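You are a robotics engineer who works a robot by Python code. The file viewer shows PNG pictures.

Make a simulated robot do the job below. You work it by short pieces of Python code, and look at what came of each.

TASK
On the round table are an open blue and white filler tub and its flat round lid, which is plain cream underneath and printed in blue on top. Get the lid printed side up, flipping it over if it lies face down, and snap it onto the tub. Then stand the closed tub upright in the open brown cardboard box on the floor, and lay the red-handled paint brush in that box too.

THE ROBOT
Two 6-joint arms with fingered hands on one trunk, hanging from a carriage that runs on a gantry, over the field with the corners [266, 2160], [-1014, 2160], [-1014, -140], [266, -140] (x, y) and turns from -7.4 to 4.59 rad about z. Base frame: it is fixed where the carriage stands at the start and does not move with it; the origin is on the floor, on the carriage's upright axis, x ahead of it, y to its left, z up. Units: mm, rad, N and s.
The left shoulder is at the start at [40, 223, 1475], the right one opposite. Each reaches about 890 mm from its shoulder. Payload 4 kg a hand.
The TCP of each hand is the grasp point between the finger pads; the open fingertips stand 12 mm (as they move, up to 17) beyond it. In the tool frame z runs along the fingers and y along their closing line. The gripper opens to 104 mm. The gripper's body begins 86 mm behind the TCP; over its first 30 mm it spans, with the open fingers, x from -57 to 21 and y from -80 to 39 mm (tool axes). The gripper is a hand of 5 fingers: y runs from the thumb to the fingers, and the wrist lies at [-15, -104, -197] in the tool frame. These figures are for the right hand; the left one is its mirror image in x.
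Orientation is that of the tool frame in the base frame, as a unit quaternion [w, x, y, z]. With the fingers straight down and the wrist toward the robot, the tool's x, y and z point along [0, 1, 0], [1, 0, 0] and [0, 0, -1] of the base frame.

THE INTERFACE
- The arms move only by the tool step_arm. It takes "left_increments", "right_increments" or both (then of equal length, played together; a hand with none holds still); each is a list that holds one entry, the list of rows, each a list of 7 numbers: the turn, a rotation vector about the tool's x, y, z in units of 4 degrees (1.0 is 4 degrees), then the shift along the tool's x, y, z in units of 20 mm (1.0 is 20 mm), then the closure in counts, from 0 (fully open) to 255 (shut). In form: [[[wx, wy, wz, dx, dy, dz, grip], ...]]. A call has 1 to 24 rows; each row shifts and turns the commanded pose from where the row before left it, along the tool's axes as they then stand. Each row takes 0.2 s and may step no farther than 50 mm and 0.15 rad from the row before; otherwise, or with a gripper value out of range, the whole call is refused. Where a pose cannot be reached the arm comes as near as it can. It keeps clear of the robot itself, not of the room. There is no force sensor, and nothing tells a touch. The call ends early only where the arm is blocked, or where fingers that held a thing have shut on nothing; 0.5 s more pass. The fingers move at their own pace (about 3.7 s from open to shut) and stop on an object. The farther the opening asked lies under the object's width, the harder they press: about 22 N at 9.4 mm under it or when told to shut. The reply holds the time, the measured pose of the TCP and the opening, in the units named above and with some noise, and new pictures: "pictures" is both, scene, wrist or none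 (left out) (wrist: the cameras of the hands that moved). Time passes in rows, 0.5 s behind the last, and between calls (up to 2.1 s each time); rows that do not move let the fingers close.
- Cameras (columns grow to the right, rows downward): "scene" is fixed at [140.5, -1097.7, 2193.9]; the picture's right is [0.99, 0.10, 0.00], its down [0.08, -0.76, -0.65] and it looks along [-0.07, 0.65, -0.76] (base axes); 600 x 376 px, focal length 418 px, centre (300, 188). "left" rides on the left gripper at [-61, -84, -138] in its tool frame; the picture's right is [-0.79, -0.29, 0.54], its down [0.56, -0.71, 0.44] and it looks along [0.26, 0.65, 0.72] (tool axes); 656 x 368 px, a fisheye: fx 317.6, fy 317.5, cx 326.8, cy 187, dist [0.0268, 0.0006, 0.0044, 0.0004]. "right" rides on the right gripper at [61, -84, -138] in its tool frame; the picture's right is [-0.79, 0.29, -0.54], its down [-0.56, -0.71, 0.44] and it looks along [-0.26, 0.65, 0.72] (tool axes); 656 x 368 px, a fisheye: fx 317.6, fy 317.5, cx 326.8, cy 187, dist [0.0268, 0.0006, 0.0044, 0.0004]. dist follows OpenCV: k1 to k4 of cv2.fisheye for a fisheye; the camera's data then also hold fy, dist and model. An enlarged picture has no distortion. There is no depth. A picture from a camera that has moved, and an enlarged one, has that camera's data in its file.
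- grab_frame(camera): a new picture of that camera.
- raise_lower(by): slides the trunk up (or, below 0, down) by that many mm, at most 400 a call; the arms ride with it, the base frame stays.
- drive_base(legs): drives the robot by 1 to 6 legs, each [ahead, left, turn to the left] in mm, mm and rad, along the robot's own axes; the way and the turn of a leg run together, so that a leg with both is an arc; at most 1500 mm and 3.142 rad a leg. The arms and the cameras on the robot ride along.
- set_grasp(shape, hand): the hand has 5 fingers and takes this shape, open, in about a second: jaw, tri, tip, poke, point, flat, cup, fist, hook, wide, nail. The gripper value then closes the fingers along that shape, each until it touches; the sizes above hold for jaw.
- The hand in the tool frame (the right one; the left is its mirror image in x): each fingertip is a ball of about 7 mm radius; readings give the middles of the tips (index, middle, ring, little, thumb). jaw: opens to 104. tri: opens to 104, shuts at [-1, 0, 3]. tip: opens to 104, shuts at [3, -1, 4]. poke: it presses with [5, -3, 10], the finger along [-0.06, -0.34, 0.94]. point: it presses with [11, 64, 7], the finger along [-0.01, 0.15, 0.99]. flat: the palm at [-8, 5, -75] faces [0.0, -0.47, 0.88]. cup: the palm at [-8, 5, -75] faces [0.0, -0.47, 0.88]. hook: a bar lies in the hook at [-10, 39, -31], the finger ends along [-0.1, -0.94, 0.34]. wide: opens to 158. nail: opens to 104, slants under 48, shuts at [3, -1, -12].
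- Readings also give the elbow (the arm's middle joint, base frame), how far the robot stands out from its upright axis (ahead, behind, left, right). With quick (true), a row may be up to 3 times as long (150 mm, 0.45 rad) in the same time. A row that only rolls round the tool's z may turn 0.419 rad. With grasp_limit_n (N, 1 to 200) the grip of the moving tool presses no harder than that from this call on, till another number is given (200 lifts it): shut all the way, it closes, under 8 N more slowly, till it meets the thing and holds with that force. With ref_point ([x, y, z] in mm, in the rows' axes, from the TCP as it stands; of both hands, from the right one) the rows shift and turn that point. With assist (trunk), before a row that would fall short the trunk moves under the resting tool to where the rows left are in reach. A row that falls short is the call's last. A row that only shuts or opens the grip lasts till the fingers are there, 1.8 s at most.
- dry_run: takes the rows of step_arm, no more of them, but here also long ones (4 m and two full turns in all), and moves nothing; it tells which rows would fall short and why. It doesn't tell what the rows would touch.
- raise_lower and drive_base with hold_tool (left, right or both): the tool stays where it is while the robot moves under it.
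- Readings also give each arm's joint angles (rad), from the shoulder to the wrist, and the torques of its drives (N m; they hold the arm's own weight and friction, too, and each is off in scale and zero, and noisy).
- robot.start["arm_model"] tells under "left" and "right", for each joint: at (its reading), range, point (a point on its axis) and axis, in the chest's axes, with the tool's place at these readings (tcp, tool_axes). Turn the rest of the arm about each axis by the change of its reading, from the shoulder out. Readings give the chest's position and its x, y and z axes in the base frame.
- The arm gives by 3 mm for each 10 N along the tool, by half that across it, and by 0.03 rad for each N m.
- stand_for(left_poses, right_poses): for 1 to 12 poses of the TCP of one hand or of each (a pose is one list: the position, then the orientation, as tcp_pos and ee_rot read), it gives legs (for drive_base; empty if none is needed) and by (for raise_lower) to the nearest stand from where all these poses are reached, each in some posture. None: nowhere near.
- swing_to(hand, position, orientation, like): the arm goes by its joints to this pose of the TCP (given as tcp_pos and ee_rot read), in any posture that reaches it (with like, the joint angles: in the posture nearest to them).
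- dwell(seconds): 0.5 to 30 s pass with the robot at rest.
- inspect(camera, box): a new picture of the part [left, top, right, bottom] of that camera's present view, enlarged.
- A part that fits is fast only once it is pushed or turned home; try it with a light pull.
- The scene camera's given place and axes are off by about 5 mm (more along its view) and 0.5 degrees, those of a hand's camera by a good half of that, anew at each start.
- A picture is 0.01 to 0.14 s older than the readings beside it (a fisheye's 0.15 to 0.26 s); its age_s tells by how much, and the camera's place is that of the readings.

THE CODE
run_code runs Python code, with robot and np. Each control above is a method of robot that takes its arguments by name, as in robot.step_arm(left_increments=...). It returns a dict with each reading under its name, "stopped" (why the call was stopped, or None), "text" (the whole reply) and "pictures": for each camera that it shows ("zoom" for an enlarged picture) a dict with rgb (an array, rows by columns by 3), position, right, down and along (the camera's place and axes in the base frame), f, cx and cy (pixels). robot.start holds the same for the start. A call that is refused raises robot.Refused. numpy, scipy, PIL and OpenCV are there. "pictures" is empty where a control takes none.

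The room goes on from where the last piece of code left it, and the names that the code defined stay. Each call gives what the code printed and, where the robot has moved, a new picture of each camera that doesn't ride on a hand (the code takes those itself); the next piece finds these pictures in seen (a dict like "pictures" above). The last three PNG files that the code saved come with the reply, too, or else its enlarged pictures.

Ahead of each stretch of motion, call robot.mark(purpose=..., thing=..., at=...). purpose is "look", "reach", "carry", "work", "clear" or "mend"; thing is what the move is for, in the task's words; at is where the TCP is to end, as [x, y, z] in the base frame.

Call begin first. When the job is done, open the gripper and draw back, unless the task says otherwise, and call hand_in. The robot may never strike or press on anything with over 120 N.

Request:
begin()

```text
The code runs in /workdir/runs/start0.
time_s: 0.0
left_tcp_pos: [592.9, 424.4, 1028.3]
left_ee_rot: [0.0, 0.707, 0.707, 0.0]
left_opening: 103.7
left_shape: jaw
left_fingertips: [[-10.9, 57.4, 2.3], [10.6, 58.8, 4.4], [31.5, 59.2, 0.4], [55.1, 55.6, -17.7], [0.2, -58.9, 1.7]]
left_joint angles: [0.372, 0.374, 0.0, 1.412, 0.394, -1.15, -0.063]
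left_joint torques: [16.54, 7.74, -0.66, 6.77, -0.96, 0.65, 0.4]
left_elbow: [186.6, 351.0, 1187.2]
right_tcp_pos: [264.0, -365.2, 1029.4]
right_ee_rot: [0.001, 0.707, 0.707, 0.0]
right_opening: 103.7
right_shape: jaw
right_fingertips: [[10.8, 58.2, 3.6], [-9.9, 58.6, 4.3], [-30.9, 58.3, -0.5], [-55.1, 55.0, -18.0], [-0.2, -58.8, 2.3]]
right_joint angles: [-0.96, 0.895, 0.0, 2.335, -0.04, -0.744, 0.923]
right_joint torques: [-0.45, 7.06, -0.04, 5.25, -1.14, 0.49, 0.0]
right_elbow: [-120.7, -492.9, 1326.2]
trunk travel left (down, up): [-728.0, 72.0]
robot x, y, heading: [2.4, 0.2, 0.002]
stands out: [668.0, 196.0, 487.0, 573.0]
chest position: [0.2, 0.9, 1475.6]
chest axes: [[1.0, 0.0, 0.0], [0.0, 1.0, 0.0], [0.0, 0.0, 1.0]]
at 0 s; pictures: scene
```

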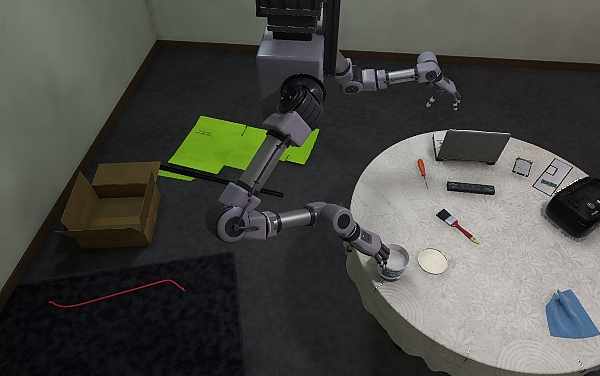

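```python
from PIL import Image
import json
s=robot.start
print({k:(v if k not in('pictures','text') else None) for k,v in s.items()})
print({k:v for k,v in s['pictures']['scene'].items() if k!='rgb'})
def save(p,name,scale=1):
    im=Image.fromarray(p['rgb'])
    if scale!=1: im=im.resize((int(im.width*scale),int(im.height*scale)),Image.LANCZOS)
    im.save(name)
z1=robot.inspect(camera='scene',box=[365,230,465,293])['pictures']['zoom']
print({k:v for k,v in z1.items() if k!='rgb'},z1['rgb'].shape)
save(z1,'z1.png')
z2=robot.inspect(camera='scene',box=[410,195,510,258])['pictures']['zoom'];save(z2,'z2.png')
z3=robot.inspect(camera='scene',box=[30,145,200,260])['pictures']['zoom'];save(z3,'z3.png')
```

```text
{'stopped': None, 'text': None, 'time_s': 0.0, 'left_tcp_pos': [592.9, 424.4, 1028.3], 'left_ee_rot': [0.0, 0.707, 0.707, 0.0], 'left_opening': 103.7, 'left_shape': 'jaw', 'left_fingertips': [[-10.9, 57.4, 2.3], [10.6, 58.8, 4.4], [31.5, 59.2, 0.4], [55.1, 55.6, -17.7], [0.2, -58.9, 1.7]], 'left_joint angles': [0.372, 0.374, 0.0, 1.412, 0.394, -1.15, -0.063], 'left_joint torques': [16.54, 7.74, -0.66, 6.77, -0.96, 0.65, 0.4], 'left_elbow': [186.6, 351.0, 1187.2], 'right_tcp_pos': [264.0, -365.2, 1029.4], 'right_ee_rot': [0.001, 0.707, 0.707, 0.0], 'right_opening': 103.7, 'right_shape': 'jaw', 'right_fingertips': [[10.8, 58.2, 3.6], [-9.9, 58.6, 4.3], [-30.9, 58.3, -0.5], [-55.1, 55.0, -18.0], [-0.2, -58.8, 2.3]], 'right_joint angles': [-0.96, 0.895, 0.0, 2.335, -0.04, -0.744, 0.923], 'right_joint torques': [-0.45, 7.06, -0.04, 5.25, -1.14, 0.49, 0.0], 'right_elbow': [-120.7, -492.9, 1326.2], 'trunk travel left (down, up)': [-728.0, 72.0], 'robot x, y, heading': [2.4, 0.2, 0.002], 'stands out': [668.0, 196.0, 487.0, 573.0], 'chest position': [0.2, 0.9, 1475.6], 'chest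 axes': [[1.0, 0.0, 0.0], [0.0, 1.0, 0.0], [0.0, 0.0, 1.0]], 'pictures': None, 'arm_model': {'left': {'at': [0.37263, 0.37367, 0.0, 1.4118, 0.39514, -1.14982, -0.06318], 'range': [[-1.15192, 2.96706], [-0.40143, 2.56563], [0.0, 0.0], [0.03491, 2.51327], [-2.86234, 2.86234], [-2.00713, 2.00713], [-3.00197, 3.00197]], 'point': [[40.0, 152.4, 0.0], [40.0, 223.0, 0.0], [75.0, 260.7, -89.5], [184.8, 348.6, -287.4], [286.7, 365.2, -293.1], [488.0, 439.8, -248.8], [521.1, 439.8, -292.7]], 'axis': [[0.0, -1.0, 0.0], [0.9314, 0.0, 0.364], [0.0, 0.0, 0.0], [0.1329, -0.931, -0.34], [-0.9733, -0.0578, -0.2221], [0.0506, -0.998, 0.0381], [-0.602, -0.0001, 0.7985]], 'slides': [False, False, False, False, False, False, False], 'tcp': [592.5, 424.8, -446.0], 'tool_axes': [[-0.0002, 1.0, -0.0001], [1.0, 0.0002, 0.0003], [0.0003, -0.0001, -1.0]]}, 'right': {'at': [-0.95976, 0.89535, 0.0, 2.33595, -0.03944, -0.74334, 0.92398], 'range': [[-1.15192, 2.96706], [-0.40143, 2.56563], [0.0, 0.0], [0.03491, 2.51327], [-2.86234, 2.86234], [-2.00713, 2.00713], [-3.00197, 3.00197]], 'point': [[40.0, -152.3, 0.0], [40.0, -223.0, 0.0], [-12.9, -303.6, -37.0], [-118.9, -491.6, -148.2], [-42.0, -455.2, -207.1], [159.3, -379.3, -248.9], [192.4, -379.3, -292.8]], 'axis': [[0.0, -1.0, 0.0], [-0.5738, 0.0, 0.819], [0.0, 0.0, 0.0], [0.6392, -0.6252, 0.4478], [0.7685, 0.5406, -0.3422], [0.6376, -0.6025, 0.48], [0.6019, 0.0007, -0.7986]], 'slides': [False, False, False, False, False, False, False], 'tcp': [263.7, -364.2, -446.1], 'tool_axes': [[-0.0005, 1.0, 0.0005], [1.0, 0.0005, 0.0001], [0.0001, 0.0005, -1.0]]}}}
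{'position': array([  140.5, -1097.7,  2193.9]), 'right': array([0.9947, 0.1029, 0.    ]), 'down': array([ 0.0783, -0.7568, -0.649 ]), 'along': array([-0.0668,  0.6455, -0.7608]), 'f': 417.7, 'cx': 300.0, 'cy': 188.0, 'age_s': 0.091}
{'position': array([  140.5, -1097.7,  2193.9]), 'right': array([0.9947, 0.1029, 0.    ]), 'down': array([ 0.0783, -0.7568, -0.649 ]), 'along': array([-0.0668,  0.6455, -0.7608]), 'f': 2493.0, 'cx': -386.3, 'cy': -250.7, 'age_s': 0.091} (376, 600, 3)
at 0 s; pictures: z1.png, z2.png, z3.png
```

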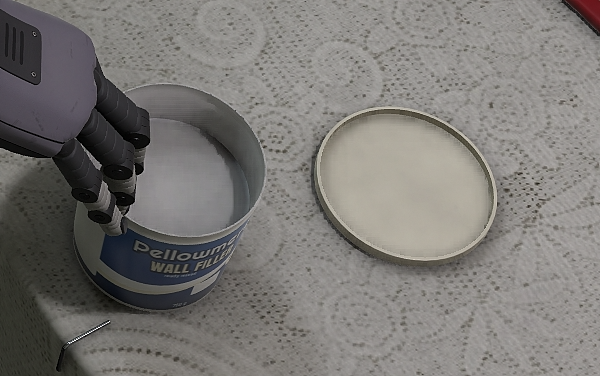

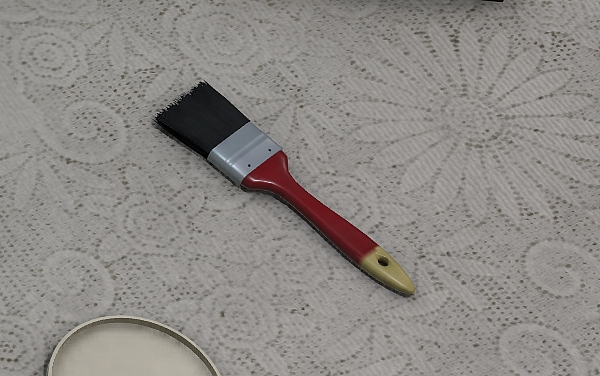

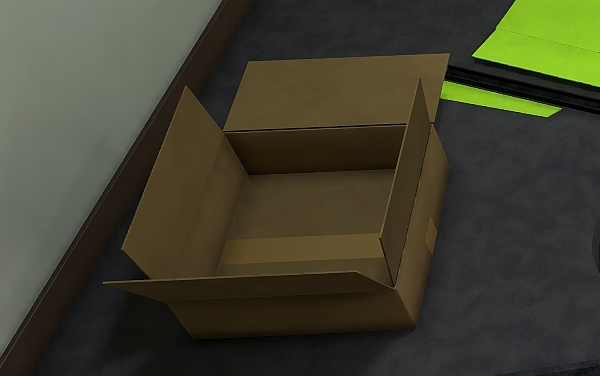

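```python
R0=robot.grab_frame(camera='right')['pictures']['right'];L0=robot.grab_frame(camera='left')['pictures']['left']
S0=robot.grab_frame(camera='scene')['pictures']['scene']
print({k:v for k,v in R0.items() if k!='rgb'});print({k:v for k,v in L0.items() if k!='rgb'})
save(R0,'r.png',2);save(L0,'l.png',2);save(S0,'s.png',2)
```

```text
{'position': array([ 179.2, -303.6, 1167.9]), 'right': array([ 0.2906, -0.7876,  0.5433]), 'down': array([-0.705 , -0.5602, -0.4348]), 'along': array([ 0.6469, -0.2567, -0.7181]), 'f': 317.6, 'cx': 326.8, 'cy': 187.0, 'fy': 317.5, 'dist': array([0.0268, 0.0006, 0.0044, 0.0004]), 'model': 'fisheye', 'age_s': 0.191}
{'position': array([ 507.7,  363.1, 1166.7]), 'right': array([-0.2868, -0.7897, -0.5424]), 'down': array([-0.7064,  0.5567, -0.437 ]), 'along': array([ 0.6471,  0.2578, -0.7176]), 'f': 317.6, 'cx': 326.8, 'cy': 187.0, 'fy': 317.5, 'dist': array([0.0268, 0.0006, 0.0044, 0.0004]), 'model': 'fisheye', 'age_s': 0.2}
at 0 s; pictures: r.png, l.png, s.png
```

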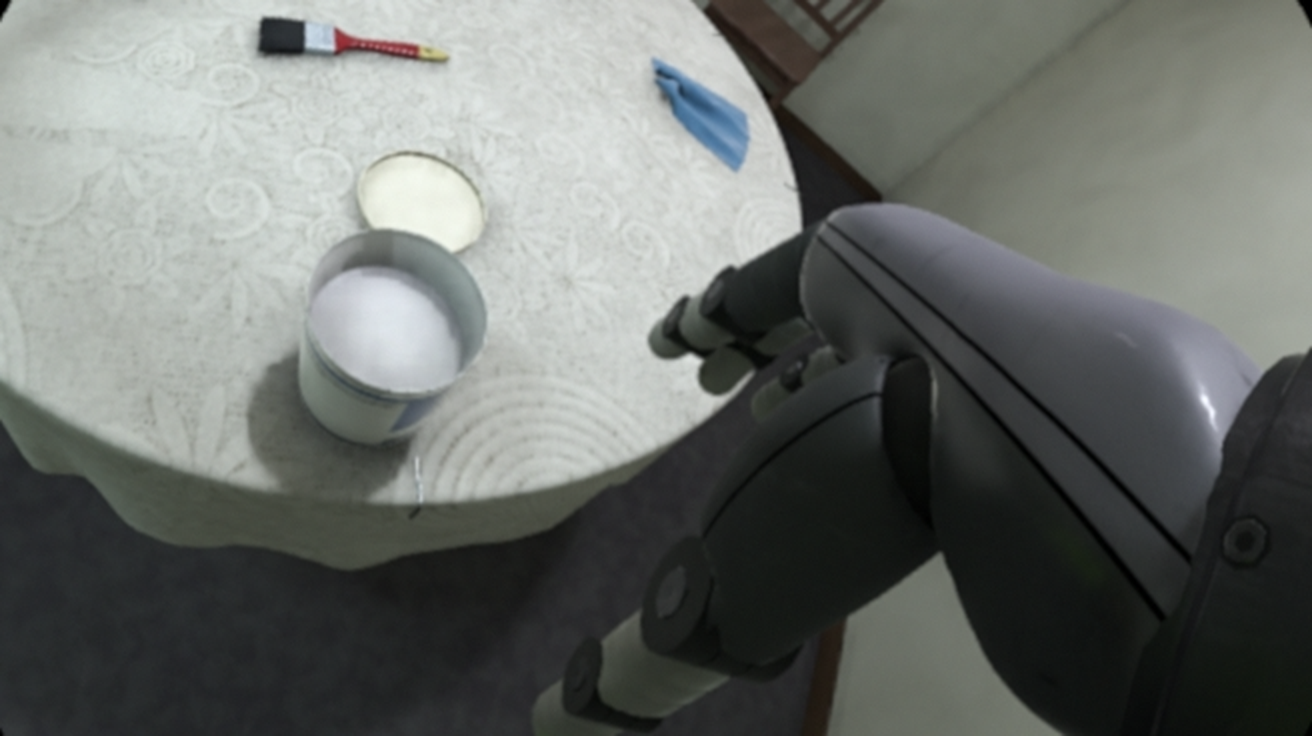

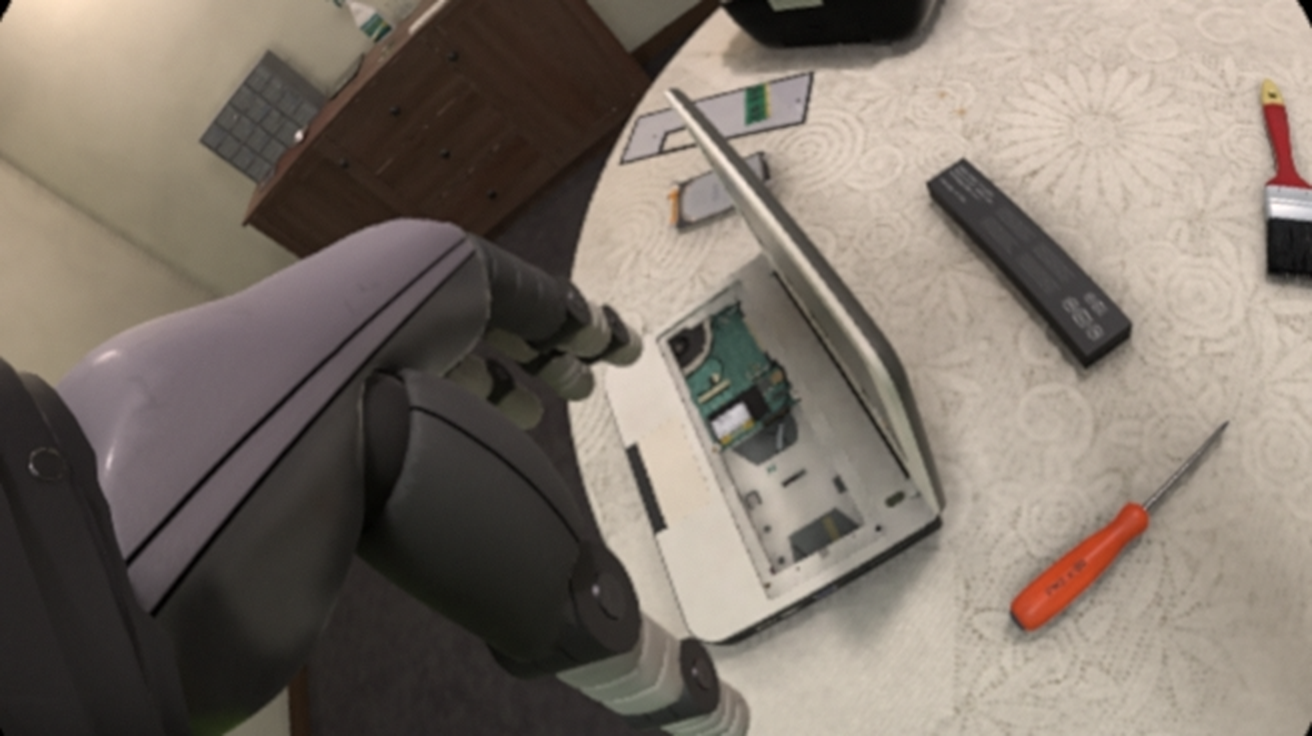

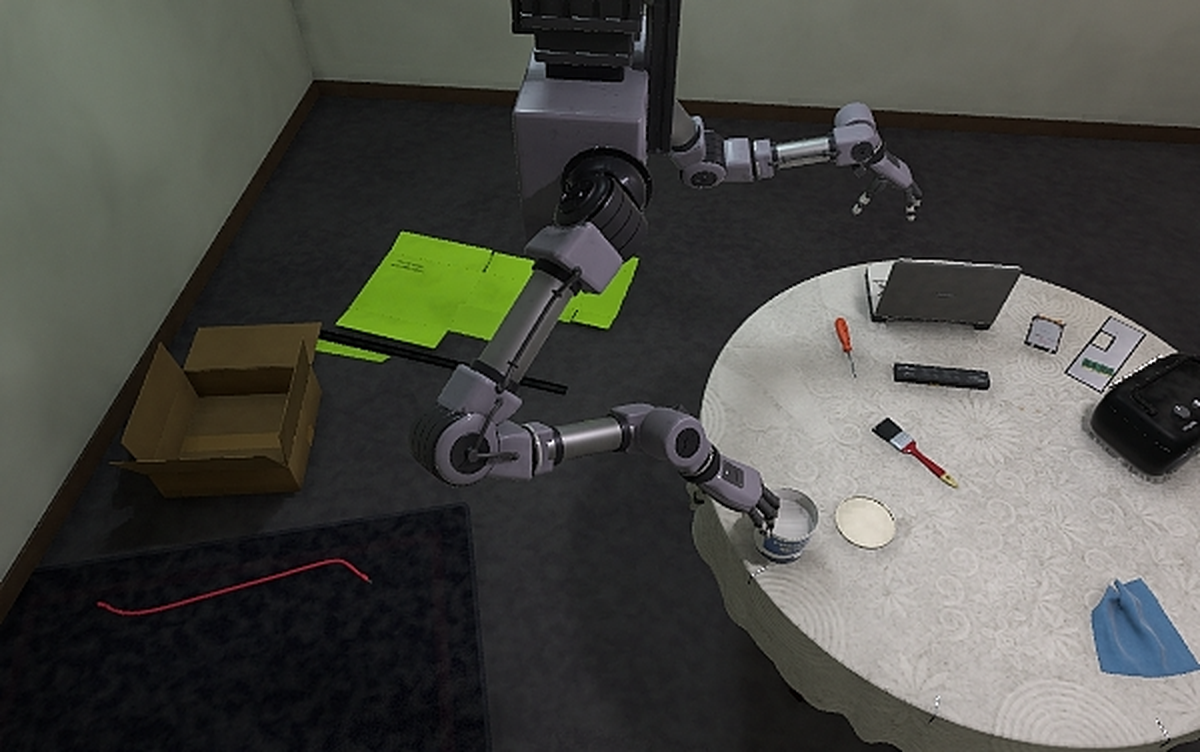

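```python
r1=robot.inspect(camera='right',box=[125,60,275,235])['pictures']['zoom'];save(r1,'r1.png',2)
r2=robot.inspect(camera='right',box=[160,65,260,135])['pictures']['zoom'];save(r2,'r2.png',2)
r3=robot.inspect(camera='right',box=[115,0,240,60])['pictures']['zoom'];save(r3,'r3.png',2)
for r in (r1,r2,r3): print({k:v for k,v in r.items() if k!='rgb'},r['rgb'].shape)
```

```text
{'position': array([ 179.2, -303.6, 1167.9]), 'right': array([ 0.2906, -0.7876,  0.5433]), 'down': array([-0.705 , -0.5602, -0.4348]), 'along': array([ 0.6469, -0.2567, -0.7181]), 'f': 994.1, 'cx': 793.5, 'cy': 482.6, 'age_s': 0.191} (656, 656, 3)
{'position': array([ 179.2, -303.6, 1167.9]), 'right': array([ 0.2906, -0.7876,  0.5433]), 'down': array([-0.705 , -0.5602, -0.4348]), 'along': array([ 0.6469, -0.2567, -0.7181]), 'f': 1681.9, 'cx': 1017.3, 'cy': 841.1, 'age_s': 0.191} (656, 656, 3)
{'position': array([ 179.2, -303.6, 1167.9]), 'right': array([ 0.2906, -0.7876,  0.5433]), 'down': array([-0.705 , -0.5602, -0.4348]), 'along': array([ 0.6469, -0.2567, -0.7181]), 'f': 1105.6, 'cx': 981.9, 'cy': 999.9, 'age_s': 0.191} (656, 656, 3)
at 0 s; pictures: r1.png, r2.png, r3.png
```

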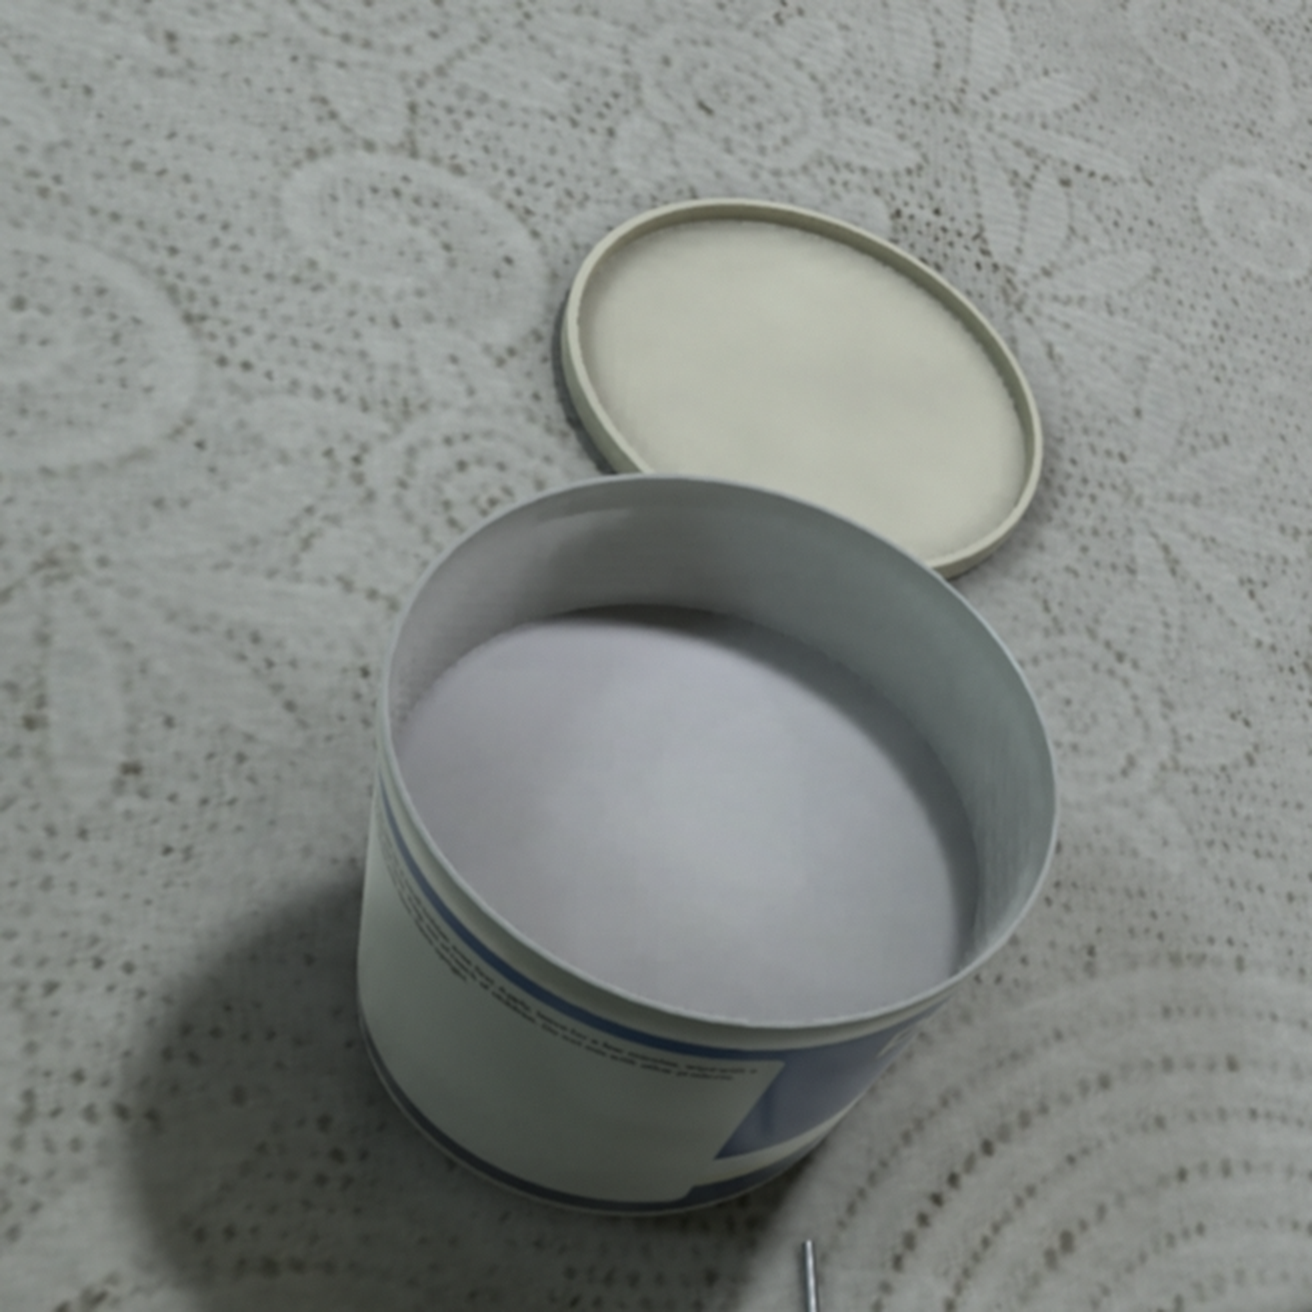

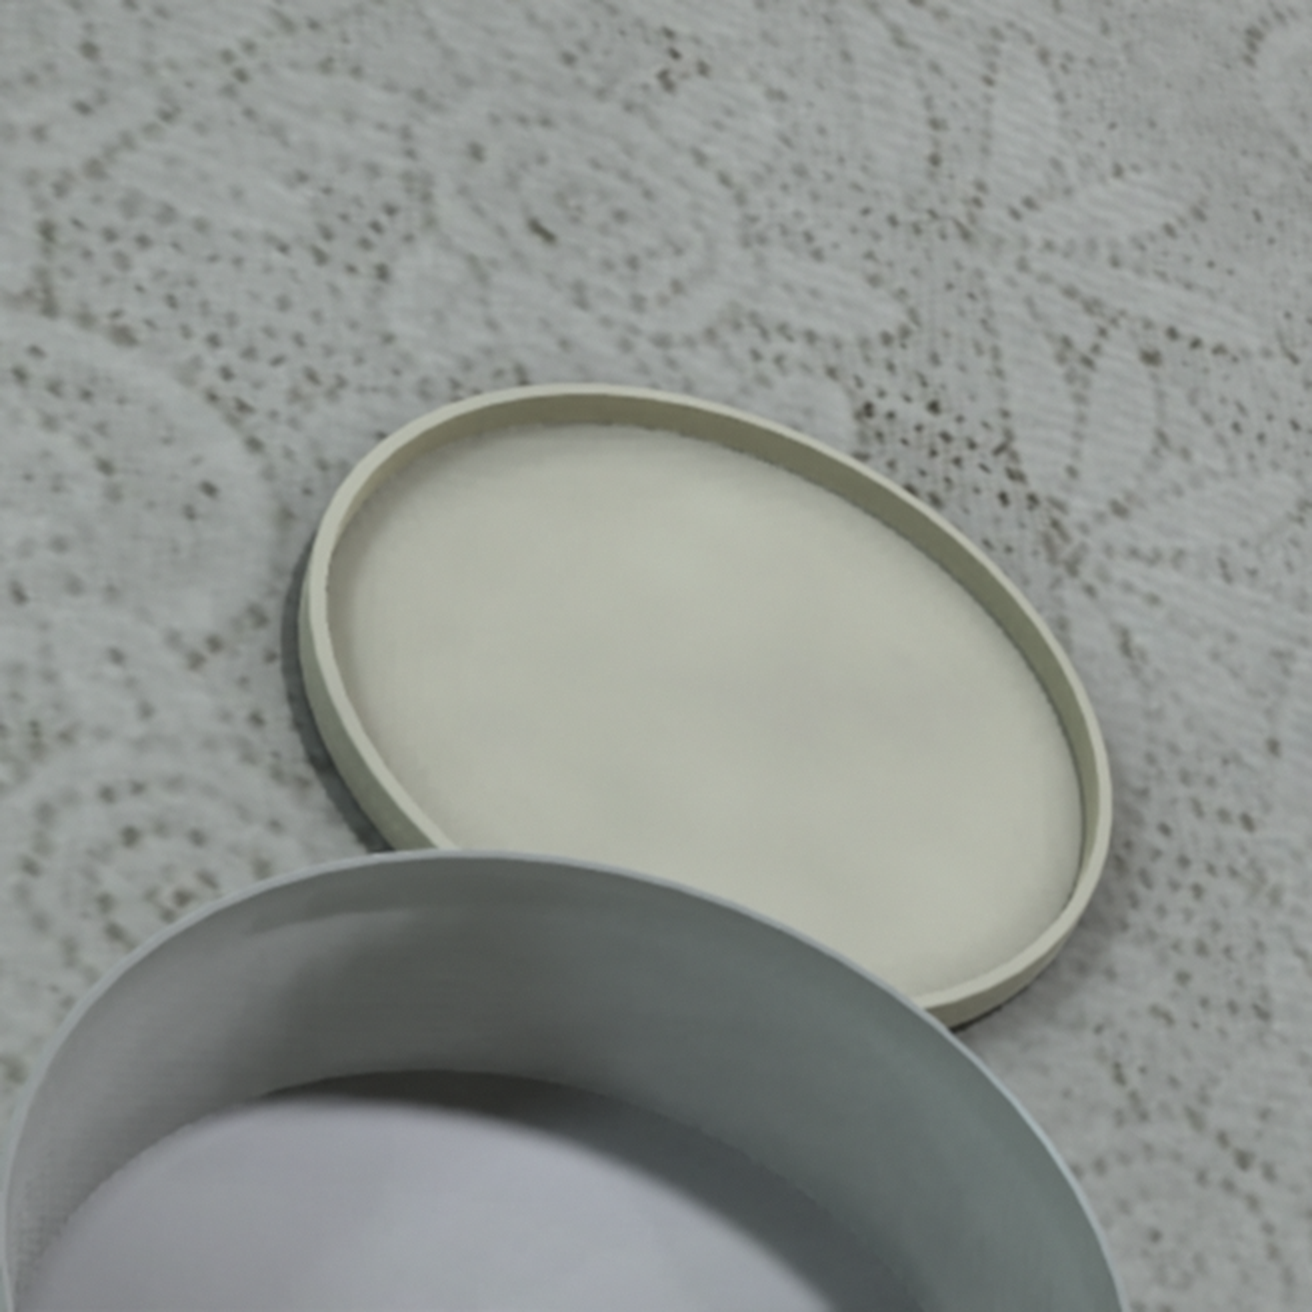

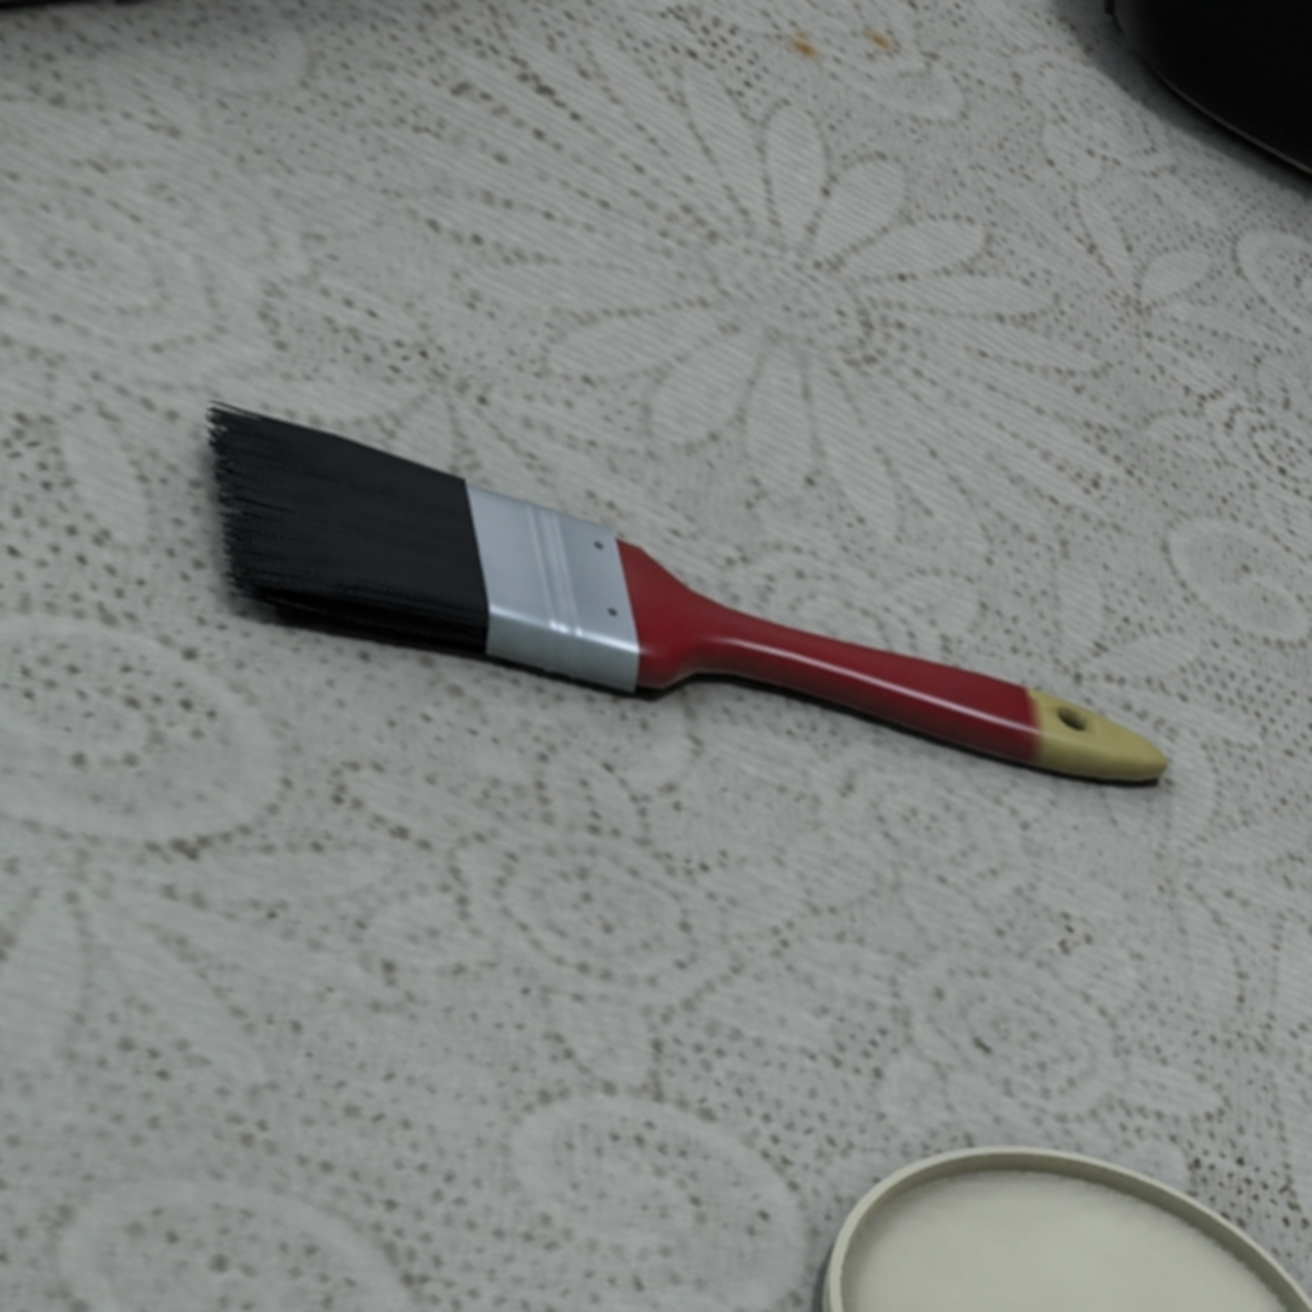

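```python
import cv2
from scipy.spatial.transform import Rotation as Rot, Slerp
from scipy.optimize import least_squares
np.set_printoptions(precision=3,suppress=True,linewidth=160)
def ray(p,u,v):
    if p.get('model')=='fisheye':
        K=np.array([[p['f'],0,p['cx']],[0,p['fy'],p['cy']],[0,0,1]])
        x,y=cv2.fisheye.undistortPoints(np.array([[[u,v]]],float),K,np.array(p['dist']))[0,0]
    else: x=(u-p['cx'])/p['f'];y=(v-p['cy'])/p['f']
    d=np.array(p['along'])+x*np.array(p['right'])+y*np.array(p['down'])
    return np.array(p['position'],float),d/np.linalg.norm(d)
def proj(p,P):
    P=np.atleast_2d(P)-np.array(p['position'])
    c=np.stack([P@p['right'],P@p['down'],P@p['along']],1)
    if p.get('model')=='fisheye':
        r=np.hypot(c[:,0],c[:,1]);th=np.arctan2(r,c[:,2]);k=p['dist']
        td=th*(1+k[0]*th**2+k[1]*th**4+k[2]*th**6+k[3]*th**8)
        return np.stack([p['cx']+p['f']*td*c[:,0]/r,p['cy']+p['fy']*td*c[:,1]/r],1)
    return np.stack([p['cx']+p['f']*c[:,0]/c[:,2],p['cy']+p['f']*c[:,1]/c[:,2]],1)
def tri(obs):
    A=np.zeros((3,3));b=np.zeros(3);rs=[ray(*o) for o in obs]
    for o,d in rs:
        M=np.eye(3)-np.outer(d,d);A+=M;b+=M@o
    X=np.linalg.solve(A,b)
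    return X,[round(float(np.linalg.norm(np.cross(X-o,d))),1) for o,d in rs]
def onz(p,u,v,z):
    o,d=ray(p,u,v);return o+d*(z-o[2])/d[2]
print('hole',tri([(z2,383,261),(r3,1072/2,718/2),(L0,1273/2,96/2)]))
print('hole',tri([(z2,383,261),(r3,1072/2,718/2)]))
print('hole',tri([(r3,1072/2,718/2),(L0,1273/2,96/2)]))
print('rivet',tri([(z2,269.5,150),(r3,598/2,545/2)]),tri([(z2,249,165),(r3,613/2,611/2)]))
l1=robot.inspect(camera='left',box=[460,20,656,150])['pictures']['zoom'];save(l1,'l1.png',2)
save(z1,'z1.png',2);save(z2,'z2.png',2)
```

```text
hole (array([743.281, -75.696, 756.474]), [7.9, 3.7, 6.7])
hole (array([756.569, -67.234, 745.428]), [1.3, 1.3])
hole (array([736.091, -73.711, 759.28 ]), [1.7, 1.7])
rivet (array([692.065,  24.033, 743.715]), [2.4, 2.4]) (array([675.606,   8.459, 743.853]), [2.0, 2.0])
at 0 s; pictures: l1.png, z1.png, z2.png
```

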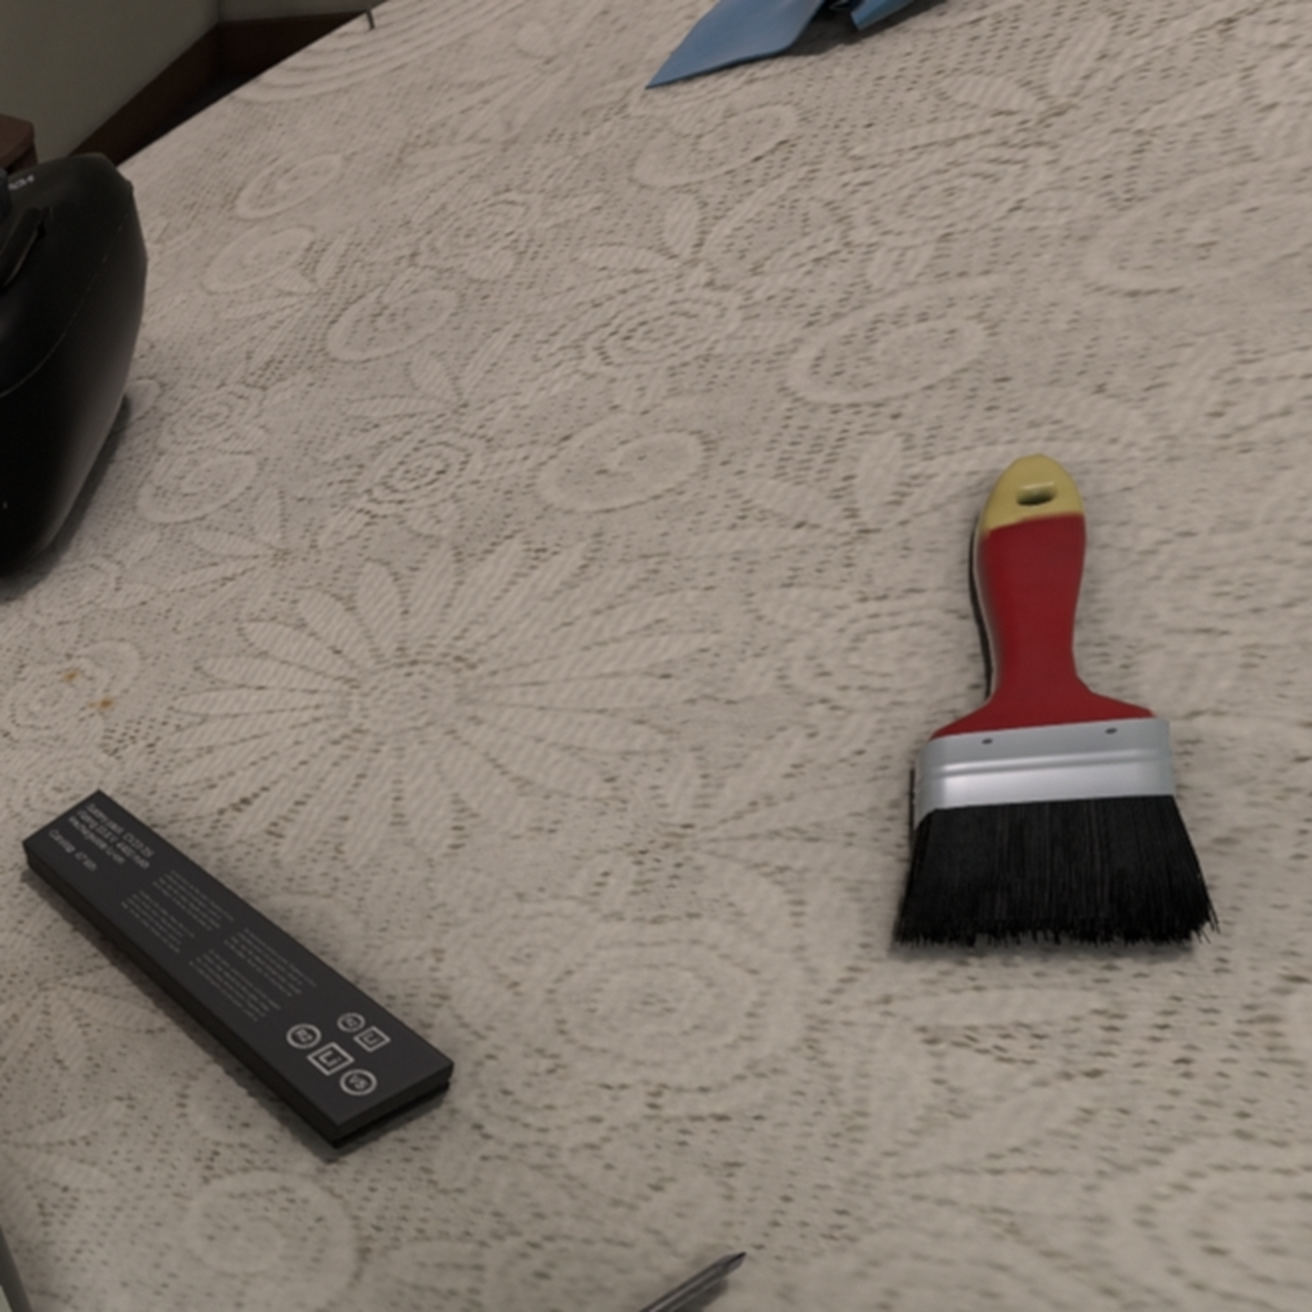

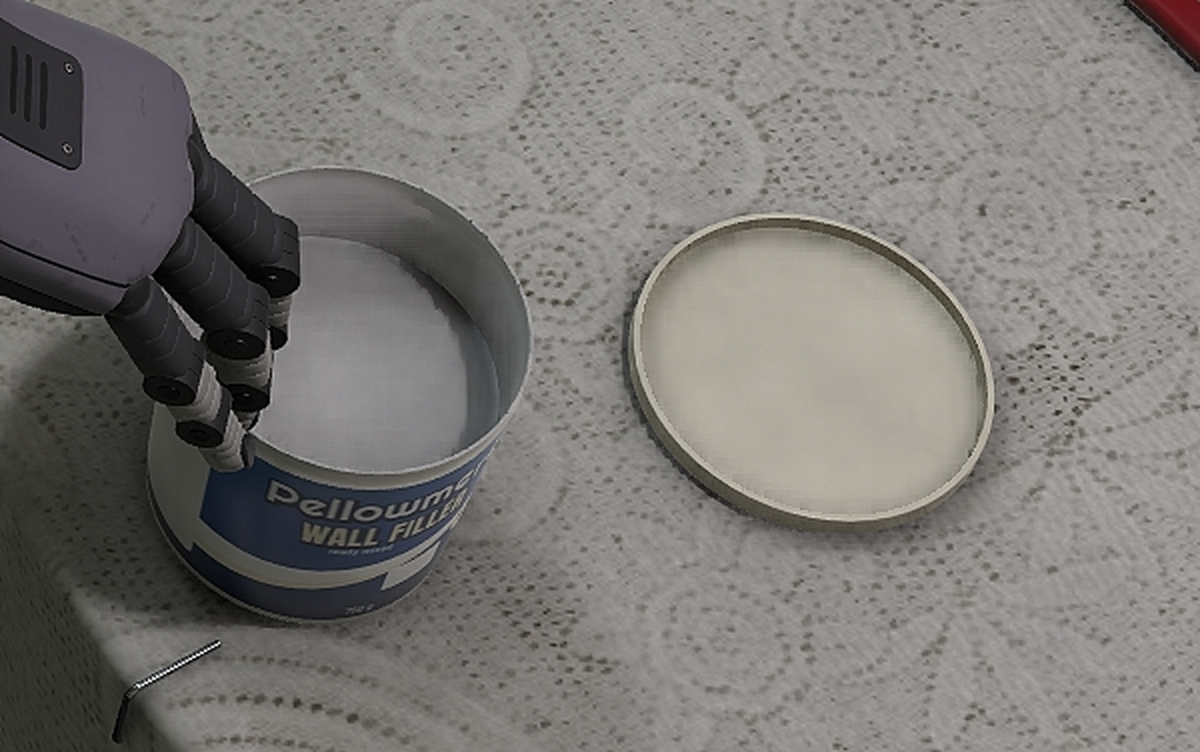

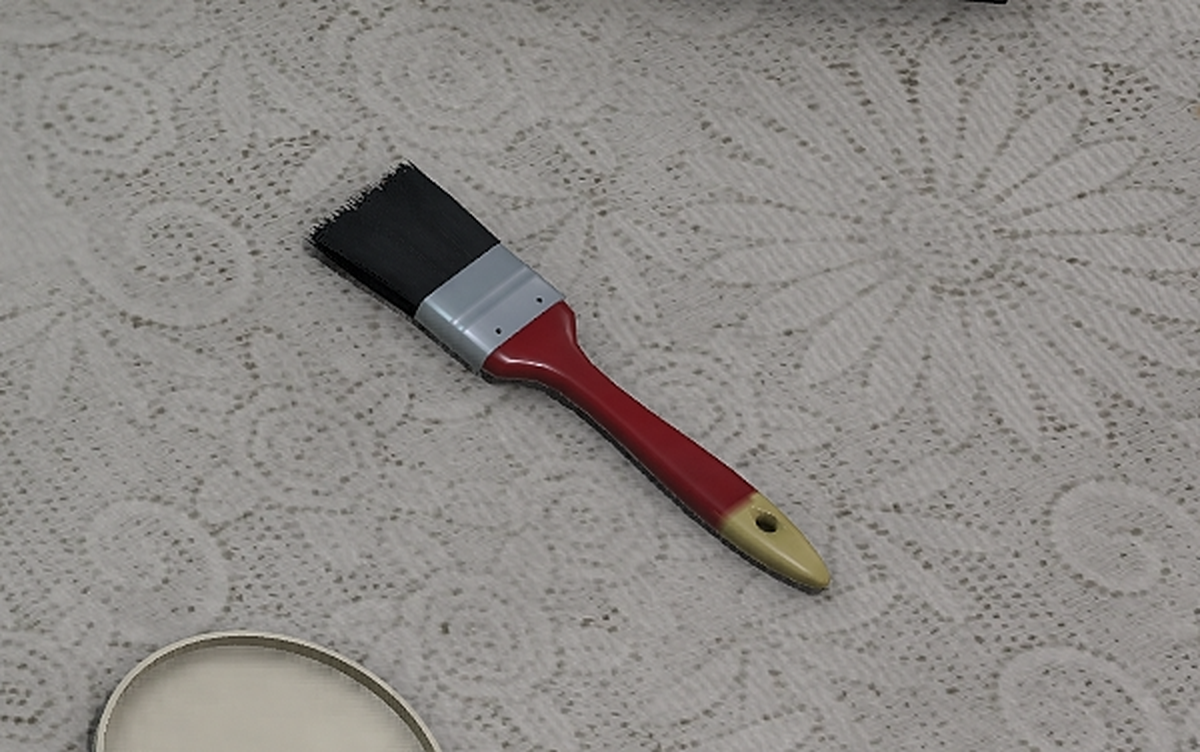

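```python
def zoom(cam,box): return robot.inspect(camera=cam,box=[int(b) for b in box])['pictures']['zoom']
SZ=[zoom('scene',[x,y,x+100,y+63]) for x,y in [(355,165),(355,215),(365,260),(430,170),(430,220),(440,275),(490,195),(495,250),(350,130)]]
RZ=[zoom('right',[x,y,x+110,y+110]) for x,y in [(0,0),(0,100),(90,0),(90,100),(190,0),(190,140),(280,0),(280,100)]]
LZ=[zoom('left',[x,y,x+110,y+110]) for x,y in [(545,0),(545,100),(545,200),(450,0),(450,100),(460,250)]]
def ortho(p,z,x0,y0,n,res=1.0):
    xs=x0+(np.arange(n)-n/2)*res; ys=y0+(np.arange(n)-n/2)*res
    X,Y=np.meshgrid(xs,ys);P=np.stack([X.ravel(),Y.ravel(),np.full(X.size,z)],1)
    uv=proj(p,P).reshape(n,n,2).astype(np.float32)
    h,w=p['rgb'].shape[:2]
    ok=(uv[...,0]>1)&(uv[...,0]<w-2)&(uv[...,1]>1)&(uv[...,1]<h-2)
    g=cv2.cvtColor(p['rgb'],cv2.COLOR_RGB2GRAY).astype(np.float32)
    im=cv2.remap(g,uv[...,0]-.5,uv[...,1]-.5,cv2.INTER_LINEAR)
    im=cv2.GaussianBlur(im,(0,0),1.0)-cv2.GaussianBlur(im,(0,0),6)
    return np.clip(im,-15,15),ok
def inview(p,P,m=30):
    uv=proj(p,P)[0];h,w=p['rgb'].shape[:2]
    return min(uv[0],uv[1],w-uv[0],h-uv[1])
def match(As,Bs,z,pts,n=60,N=140,res=.7,th=.55):
    out=[]
    for x,y in pts:
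        P=np.array([x,y,z]);a=max(As,key=lambda p:inview(p,P));b=max(Bs,key=lambda p:inview(p,P))
        if inview(a,P)<20 or inview(b,P)<20: continue
        ia,oa=ortho(a,z,x,y,n,res)
        if not oa.all(): continue
        ib,ob=ortho(b,z,x,y,N,res);ib[~ob]=0
        c=cv2.matchTemplate(ib,ia,cv2.TM_CCOEFF_NORMED);_,m,_,(i,j)=cv2.minMaxLoc(c)
        if m<th or min(i,j)<1 or max(i,j)>c.shape[0]-2: continue
        di=.5*(c[j,i-1]-c[j,i+1])/(c[j,i-1]-2*c[j,i]+c[j,i+1]);dj=.5*(c[j-1,i]-c[j+1,i])/(c[j-1,i]-2*c[j,i]+c[j+1,i])
        d=np.array([i+di-(N-n)/2,j+dj-(N-n)/2,0])*res
        out.append((a,proj(a,P)[0],b,proj(b,P+d)[0],P,d,m))
    return out
pts=[(x,y) for x in range(330,1100,40) for y in range(-480,400,40)]
mSR=match(SZ,RZ,740,pts);mSL=match(SZ,LZ,740,pts,N=180);mRL=match(RZ,LZ,740,pts,N=180)
for m in (mSR,mSL,mRL):
    print(len(m))
    for q in m[::max(1,len(m)//12)]: print(q[4],q[5],round(q[6],2))
```

```text
255
[330 -40 740] [-14.709   3.194   0.   ] 0.9
[410 120 740] [-13.727   7.221   0.   ] 0.91
[490  40 740] [-11.415   5.472   0.   ] 0.82
[530 280 740] [-11.327  12.098   0.   ] 0.81
[ 610 -120  740] [-7.974  1.783  0.   ] 0.57
[650 280 740] [-8.294 12.512  0.   ] 0.8
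[ 730 -440  740] [-4.584 -4.571  0.   ] 0.86
[ 770 -240  740] [-4.108 -0.012  0.   ] 0.94
[810  40 740] [-3.911  6.693  0.   ] 0.9
[850 240 740] [20.664 19.54   0.   ] 0.84
[ 930 -200  740] [-0.76   1.123  0.   ] 0.92
[970 240 740] [-0.391 12.265  0.   ] 0.58
[1090 -160  740] [2.679 2.616 0.   ] 0.92
159
[490 240 740] [-18.411  -5.249   0.   ] 0.92
[610  80 740] [-16.434  -6.316   0.   ] 0.56
[650 360 740] [26.602 32.959  0.   ] 0.58
[730  80 740] [-15.337  -6.593   0.   ] 0.95
[770 160 740] [-15.002  -5.955   0.   ] 0.62
[810 200 740] [ -1.124 -14.751   0.   ] 0.73
[850  80 740] [-13.804  -6.755   0.   ] 0.94
[890 -40 740] [-13.323  -7.567   0.   ] 0.88
[930 -40 740] [-12.857  -7.74    0.   ] 0.87
[970 -40 740] [-12.378  -7.74    0.   ] 0.86
[1010    0  740] [-11.438  -7.641   0.   ] 0.94
[1050   40  740] [-10.896  -7.382   0.   ] 0.9
[1090   40  740] [-10.409  -7.536   0.   ] 0.81
146
[490 240 740] [ -6.53  -15.983   0.   ] 0.9
[610  80 740] [ -7.938 -13.501   0.   ] 0.6
[690 -40 740] [-10.688 -12.101   0.   ] 0.59
[730 120 740] [ -9.578 -14.514   0.   ] 0.78
[ 810 -200  740] [-10.554  -8.926   0.   ] 0.87
[ 850 -280  740] [-11.142  -7.123   0.   ] 0.89
[ 890 -360  740] [-11.523  -5.678   0.   ] 0.79
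[ 930 -400  740] [-12.094  -5.128   0.   ] 0.83
[930  80 740] [-11.716 -14.597   0.   ] 0.71
[ 970 -120  740] [-12.218 -11.485   0.   ] 0.84
[1010 -240  740] [-12.764  -9.248   0.   ] 0.86
[1050 -200  740] [-12.968 -10.199   0.   ] 0.83
[1090  120  740] [-15.369 -17.164   0.   ] 0.69
at 0 s; pictures: 032_zoom.png, 033_zoom.png, 034_zoom.png
```

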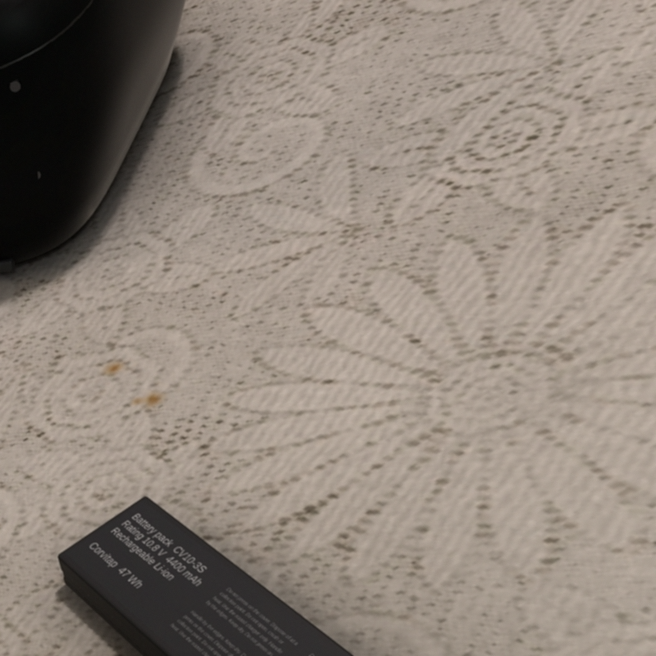

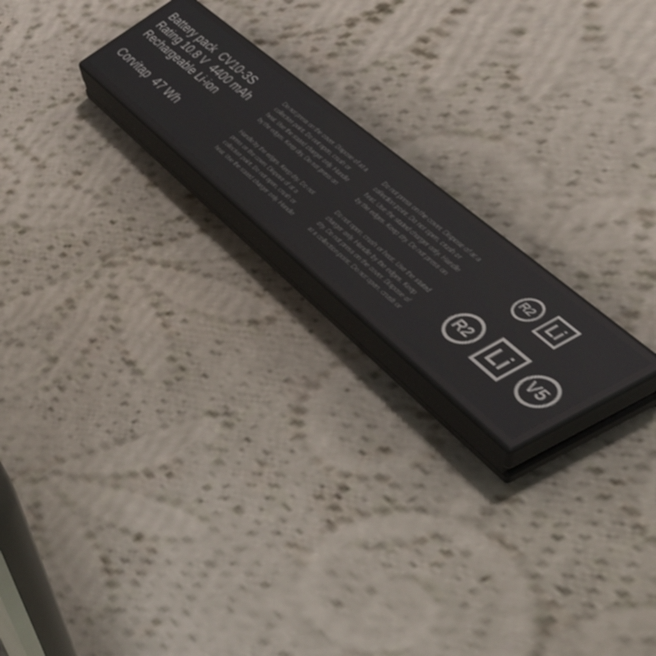

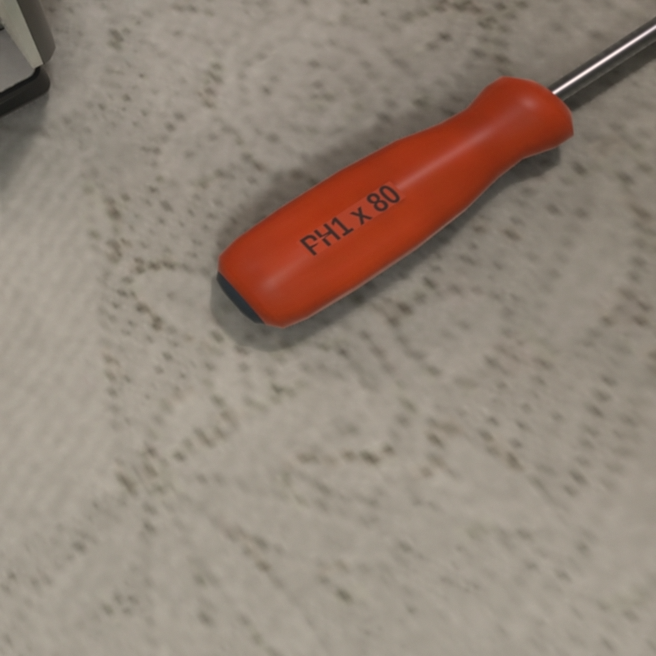

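```python
def camR(p):
    M=np.stack([p['right'],p['down'],p['along']],1);U,_,V=np.linalg.svd(M);return U@V
def corr(p,e):
    M=camR(p);q=dict(p);q['position']=np.array(p['position'])+M@e[:3];M2=M@Rot.from_rotvec(e[3:]).as_matrix()
    q['right'],q['down'],q['along']=M2.T;return q
def nrm(p,uv): return [(uv[0]-p['cx'])/p['f'],(uv[1]-p['cy'])/p['f'],1]
def pack(m,th=.7):
    m=[q for q in m if q[6]>th]
    return m[0][0],np.array([nrm(q[0],q[1]) for q in m]),m[0][2],np.array([nrm(q[2],q[3]) for q in m])
def hit(p,e,n,z):
    q=corr(p,e);d=n@camR(q).T;o=q['position'];return (o+d*((z-o[2])/d[:,2])[:,None])[:,:2]
for Z in (RZ,LZ): print(np.std([p['position'] for p in Z],0))
PK=[(0,1,pack(mSR)),(0,2,pack(mSL)),(1,2,pack(mRL))]
sig=np.array([[5,5,8]+[.0087]*3,[3,3,4]+[.005]*3,[3,3,4]+[.005]*3])
def res(x):
    E=x[1:].reshape(3,6)*sig;r=[x[1:]]
    for i,j,(a,na,b,nb) in PK:
        d=(hit(a,E[i],na,x[0])-hit(b,E[j],nb,x[0])).ravel()/.4
        r.append(np.sign(d)*np.sqrt(np.log1p(d*d)))
    return np.concatenate(r)
sol=least_squares(res,np.r_[740,np.zeros(18)])
ZT=sol.x[0];E=sol.x[1:].reshape(3,6)*sig
C=np.linalg.inv(sol.jac.T@sol.jac)
print(ZT,np.sqrt(C[0,0]),sol.x[1:].reshape(3,6),np.median(abs(sol.fun[18:]))*.4,np.sqrt(np.diag(C))[1:].reshape(3,6),sep='\n')
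cS=lambda p:corr(p,E[0]);cR=lambda p:corr(p,E[1]);cL=lambda p:corr(p,E[2])
print('hole',tri([(cS(z2),383,261),(cR(r3),1072/2,718/2),(cL(l1),1036/2,494/2)]))
print('rivet',tri([(cS(z2),269.5,150),(cR(r3),598/2,545/2),(cL(l1),987/2,741/2)]),tri([(cS(z2),249,165),(cR(r3),613/2,611/2),(cL(l1),1111/2,731/2)]))
def circfit(obs,x0):
    def f(x):
        return np.concatenate([[np.linalg.norm(onz(p,u/2,v/2,x[2])[:2]-x[:2])-x[3] for u,v in uv] for p,uv in obs])
    s=least_squares(f,x0);return s.x,np.abs(s.fun).max()
print('lid',circfit([(cS(z1),[(775,213),(633,335),(994,393),(850,521),(700,232),(900,250),(950,484),(700,460)]),(cR(r2),[(590,383),(308,590),(1111,800),(930,1007),(440,850),(400,428),(900,486),(1040,620)])],[570,-210,750,52]))
print('tub',circfit([(cS(z1),[(335,166),(533,340),(380,476),(470,218),(480,440),(280,452),(260,180)]),(cR(r1),[(660,474),(381,720),(1057,800),(790,1028),(500,930),(900,547),(980,970),(470,533)])],[430,-260,830,52]))
```

```text
[0. 0. 0.]
[0. 0. 0.]
750.1111791714826
3.1715341708405034
[[-0.724 -0.312  0.196  0.048 -0.784 -0.257]
 [-0.335 -0.33   0.696 -0.143  0.133 -0.463]
 [ 0.176 -0.396 -0.516 -0.549  1.121 -0.563]]
0.07165935593997996
[[0.648 0.48  0.733 0.055 0.187 0.219]
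 [0.727 0.726 0.619 0.274 0.222 0.357]
 [0.816 0.784 0.747 0.272 0.231 0.362]]
hole (array([733.249, -76.409, 761.875]), [0.6, 0.3, 0.8])
rivet (array([667.222,   9.123, 763.795]), [0.1, 0.1, 0.1]) (array([651.161,  -5.976, 763.981]), [0.1, 0.2, 0.1])
lid (array([ 557.312, -195.728,  759.636,   57.798]), np.float64(0.8621944244036968))
tub (array([ 388.793, -255.906,  857.411,   54.931]), np.float64(0.9237226442445419))
at 0 s; pictures: none, as the robot has not moved
```

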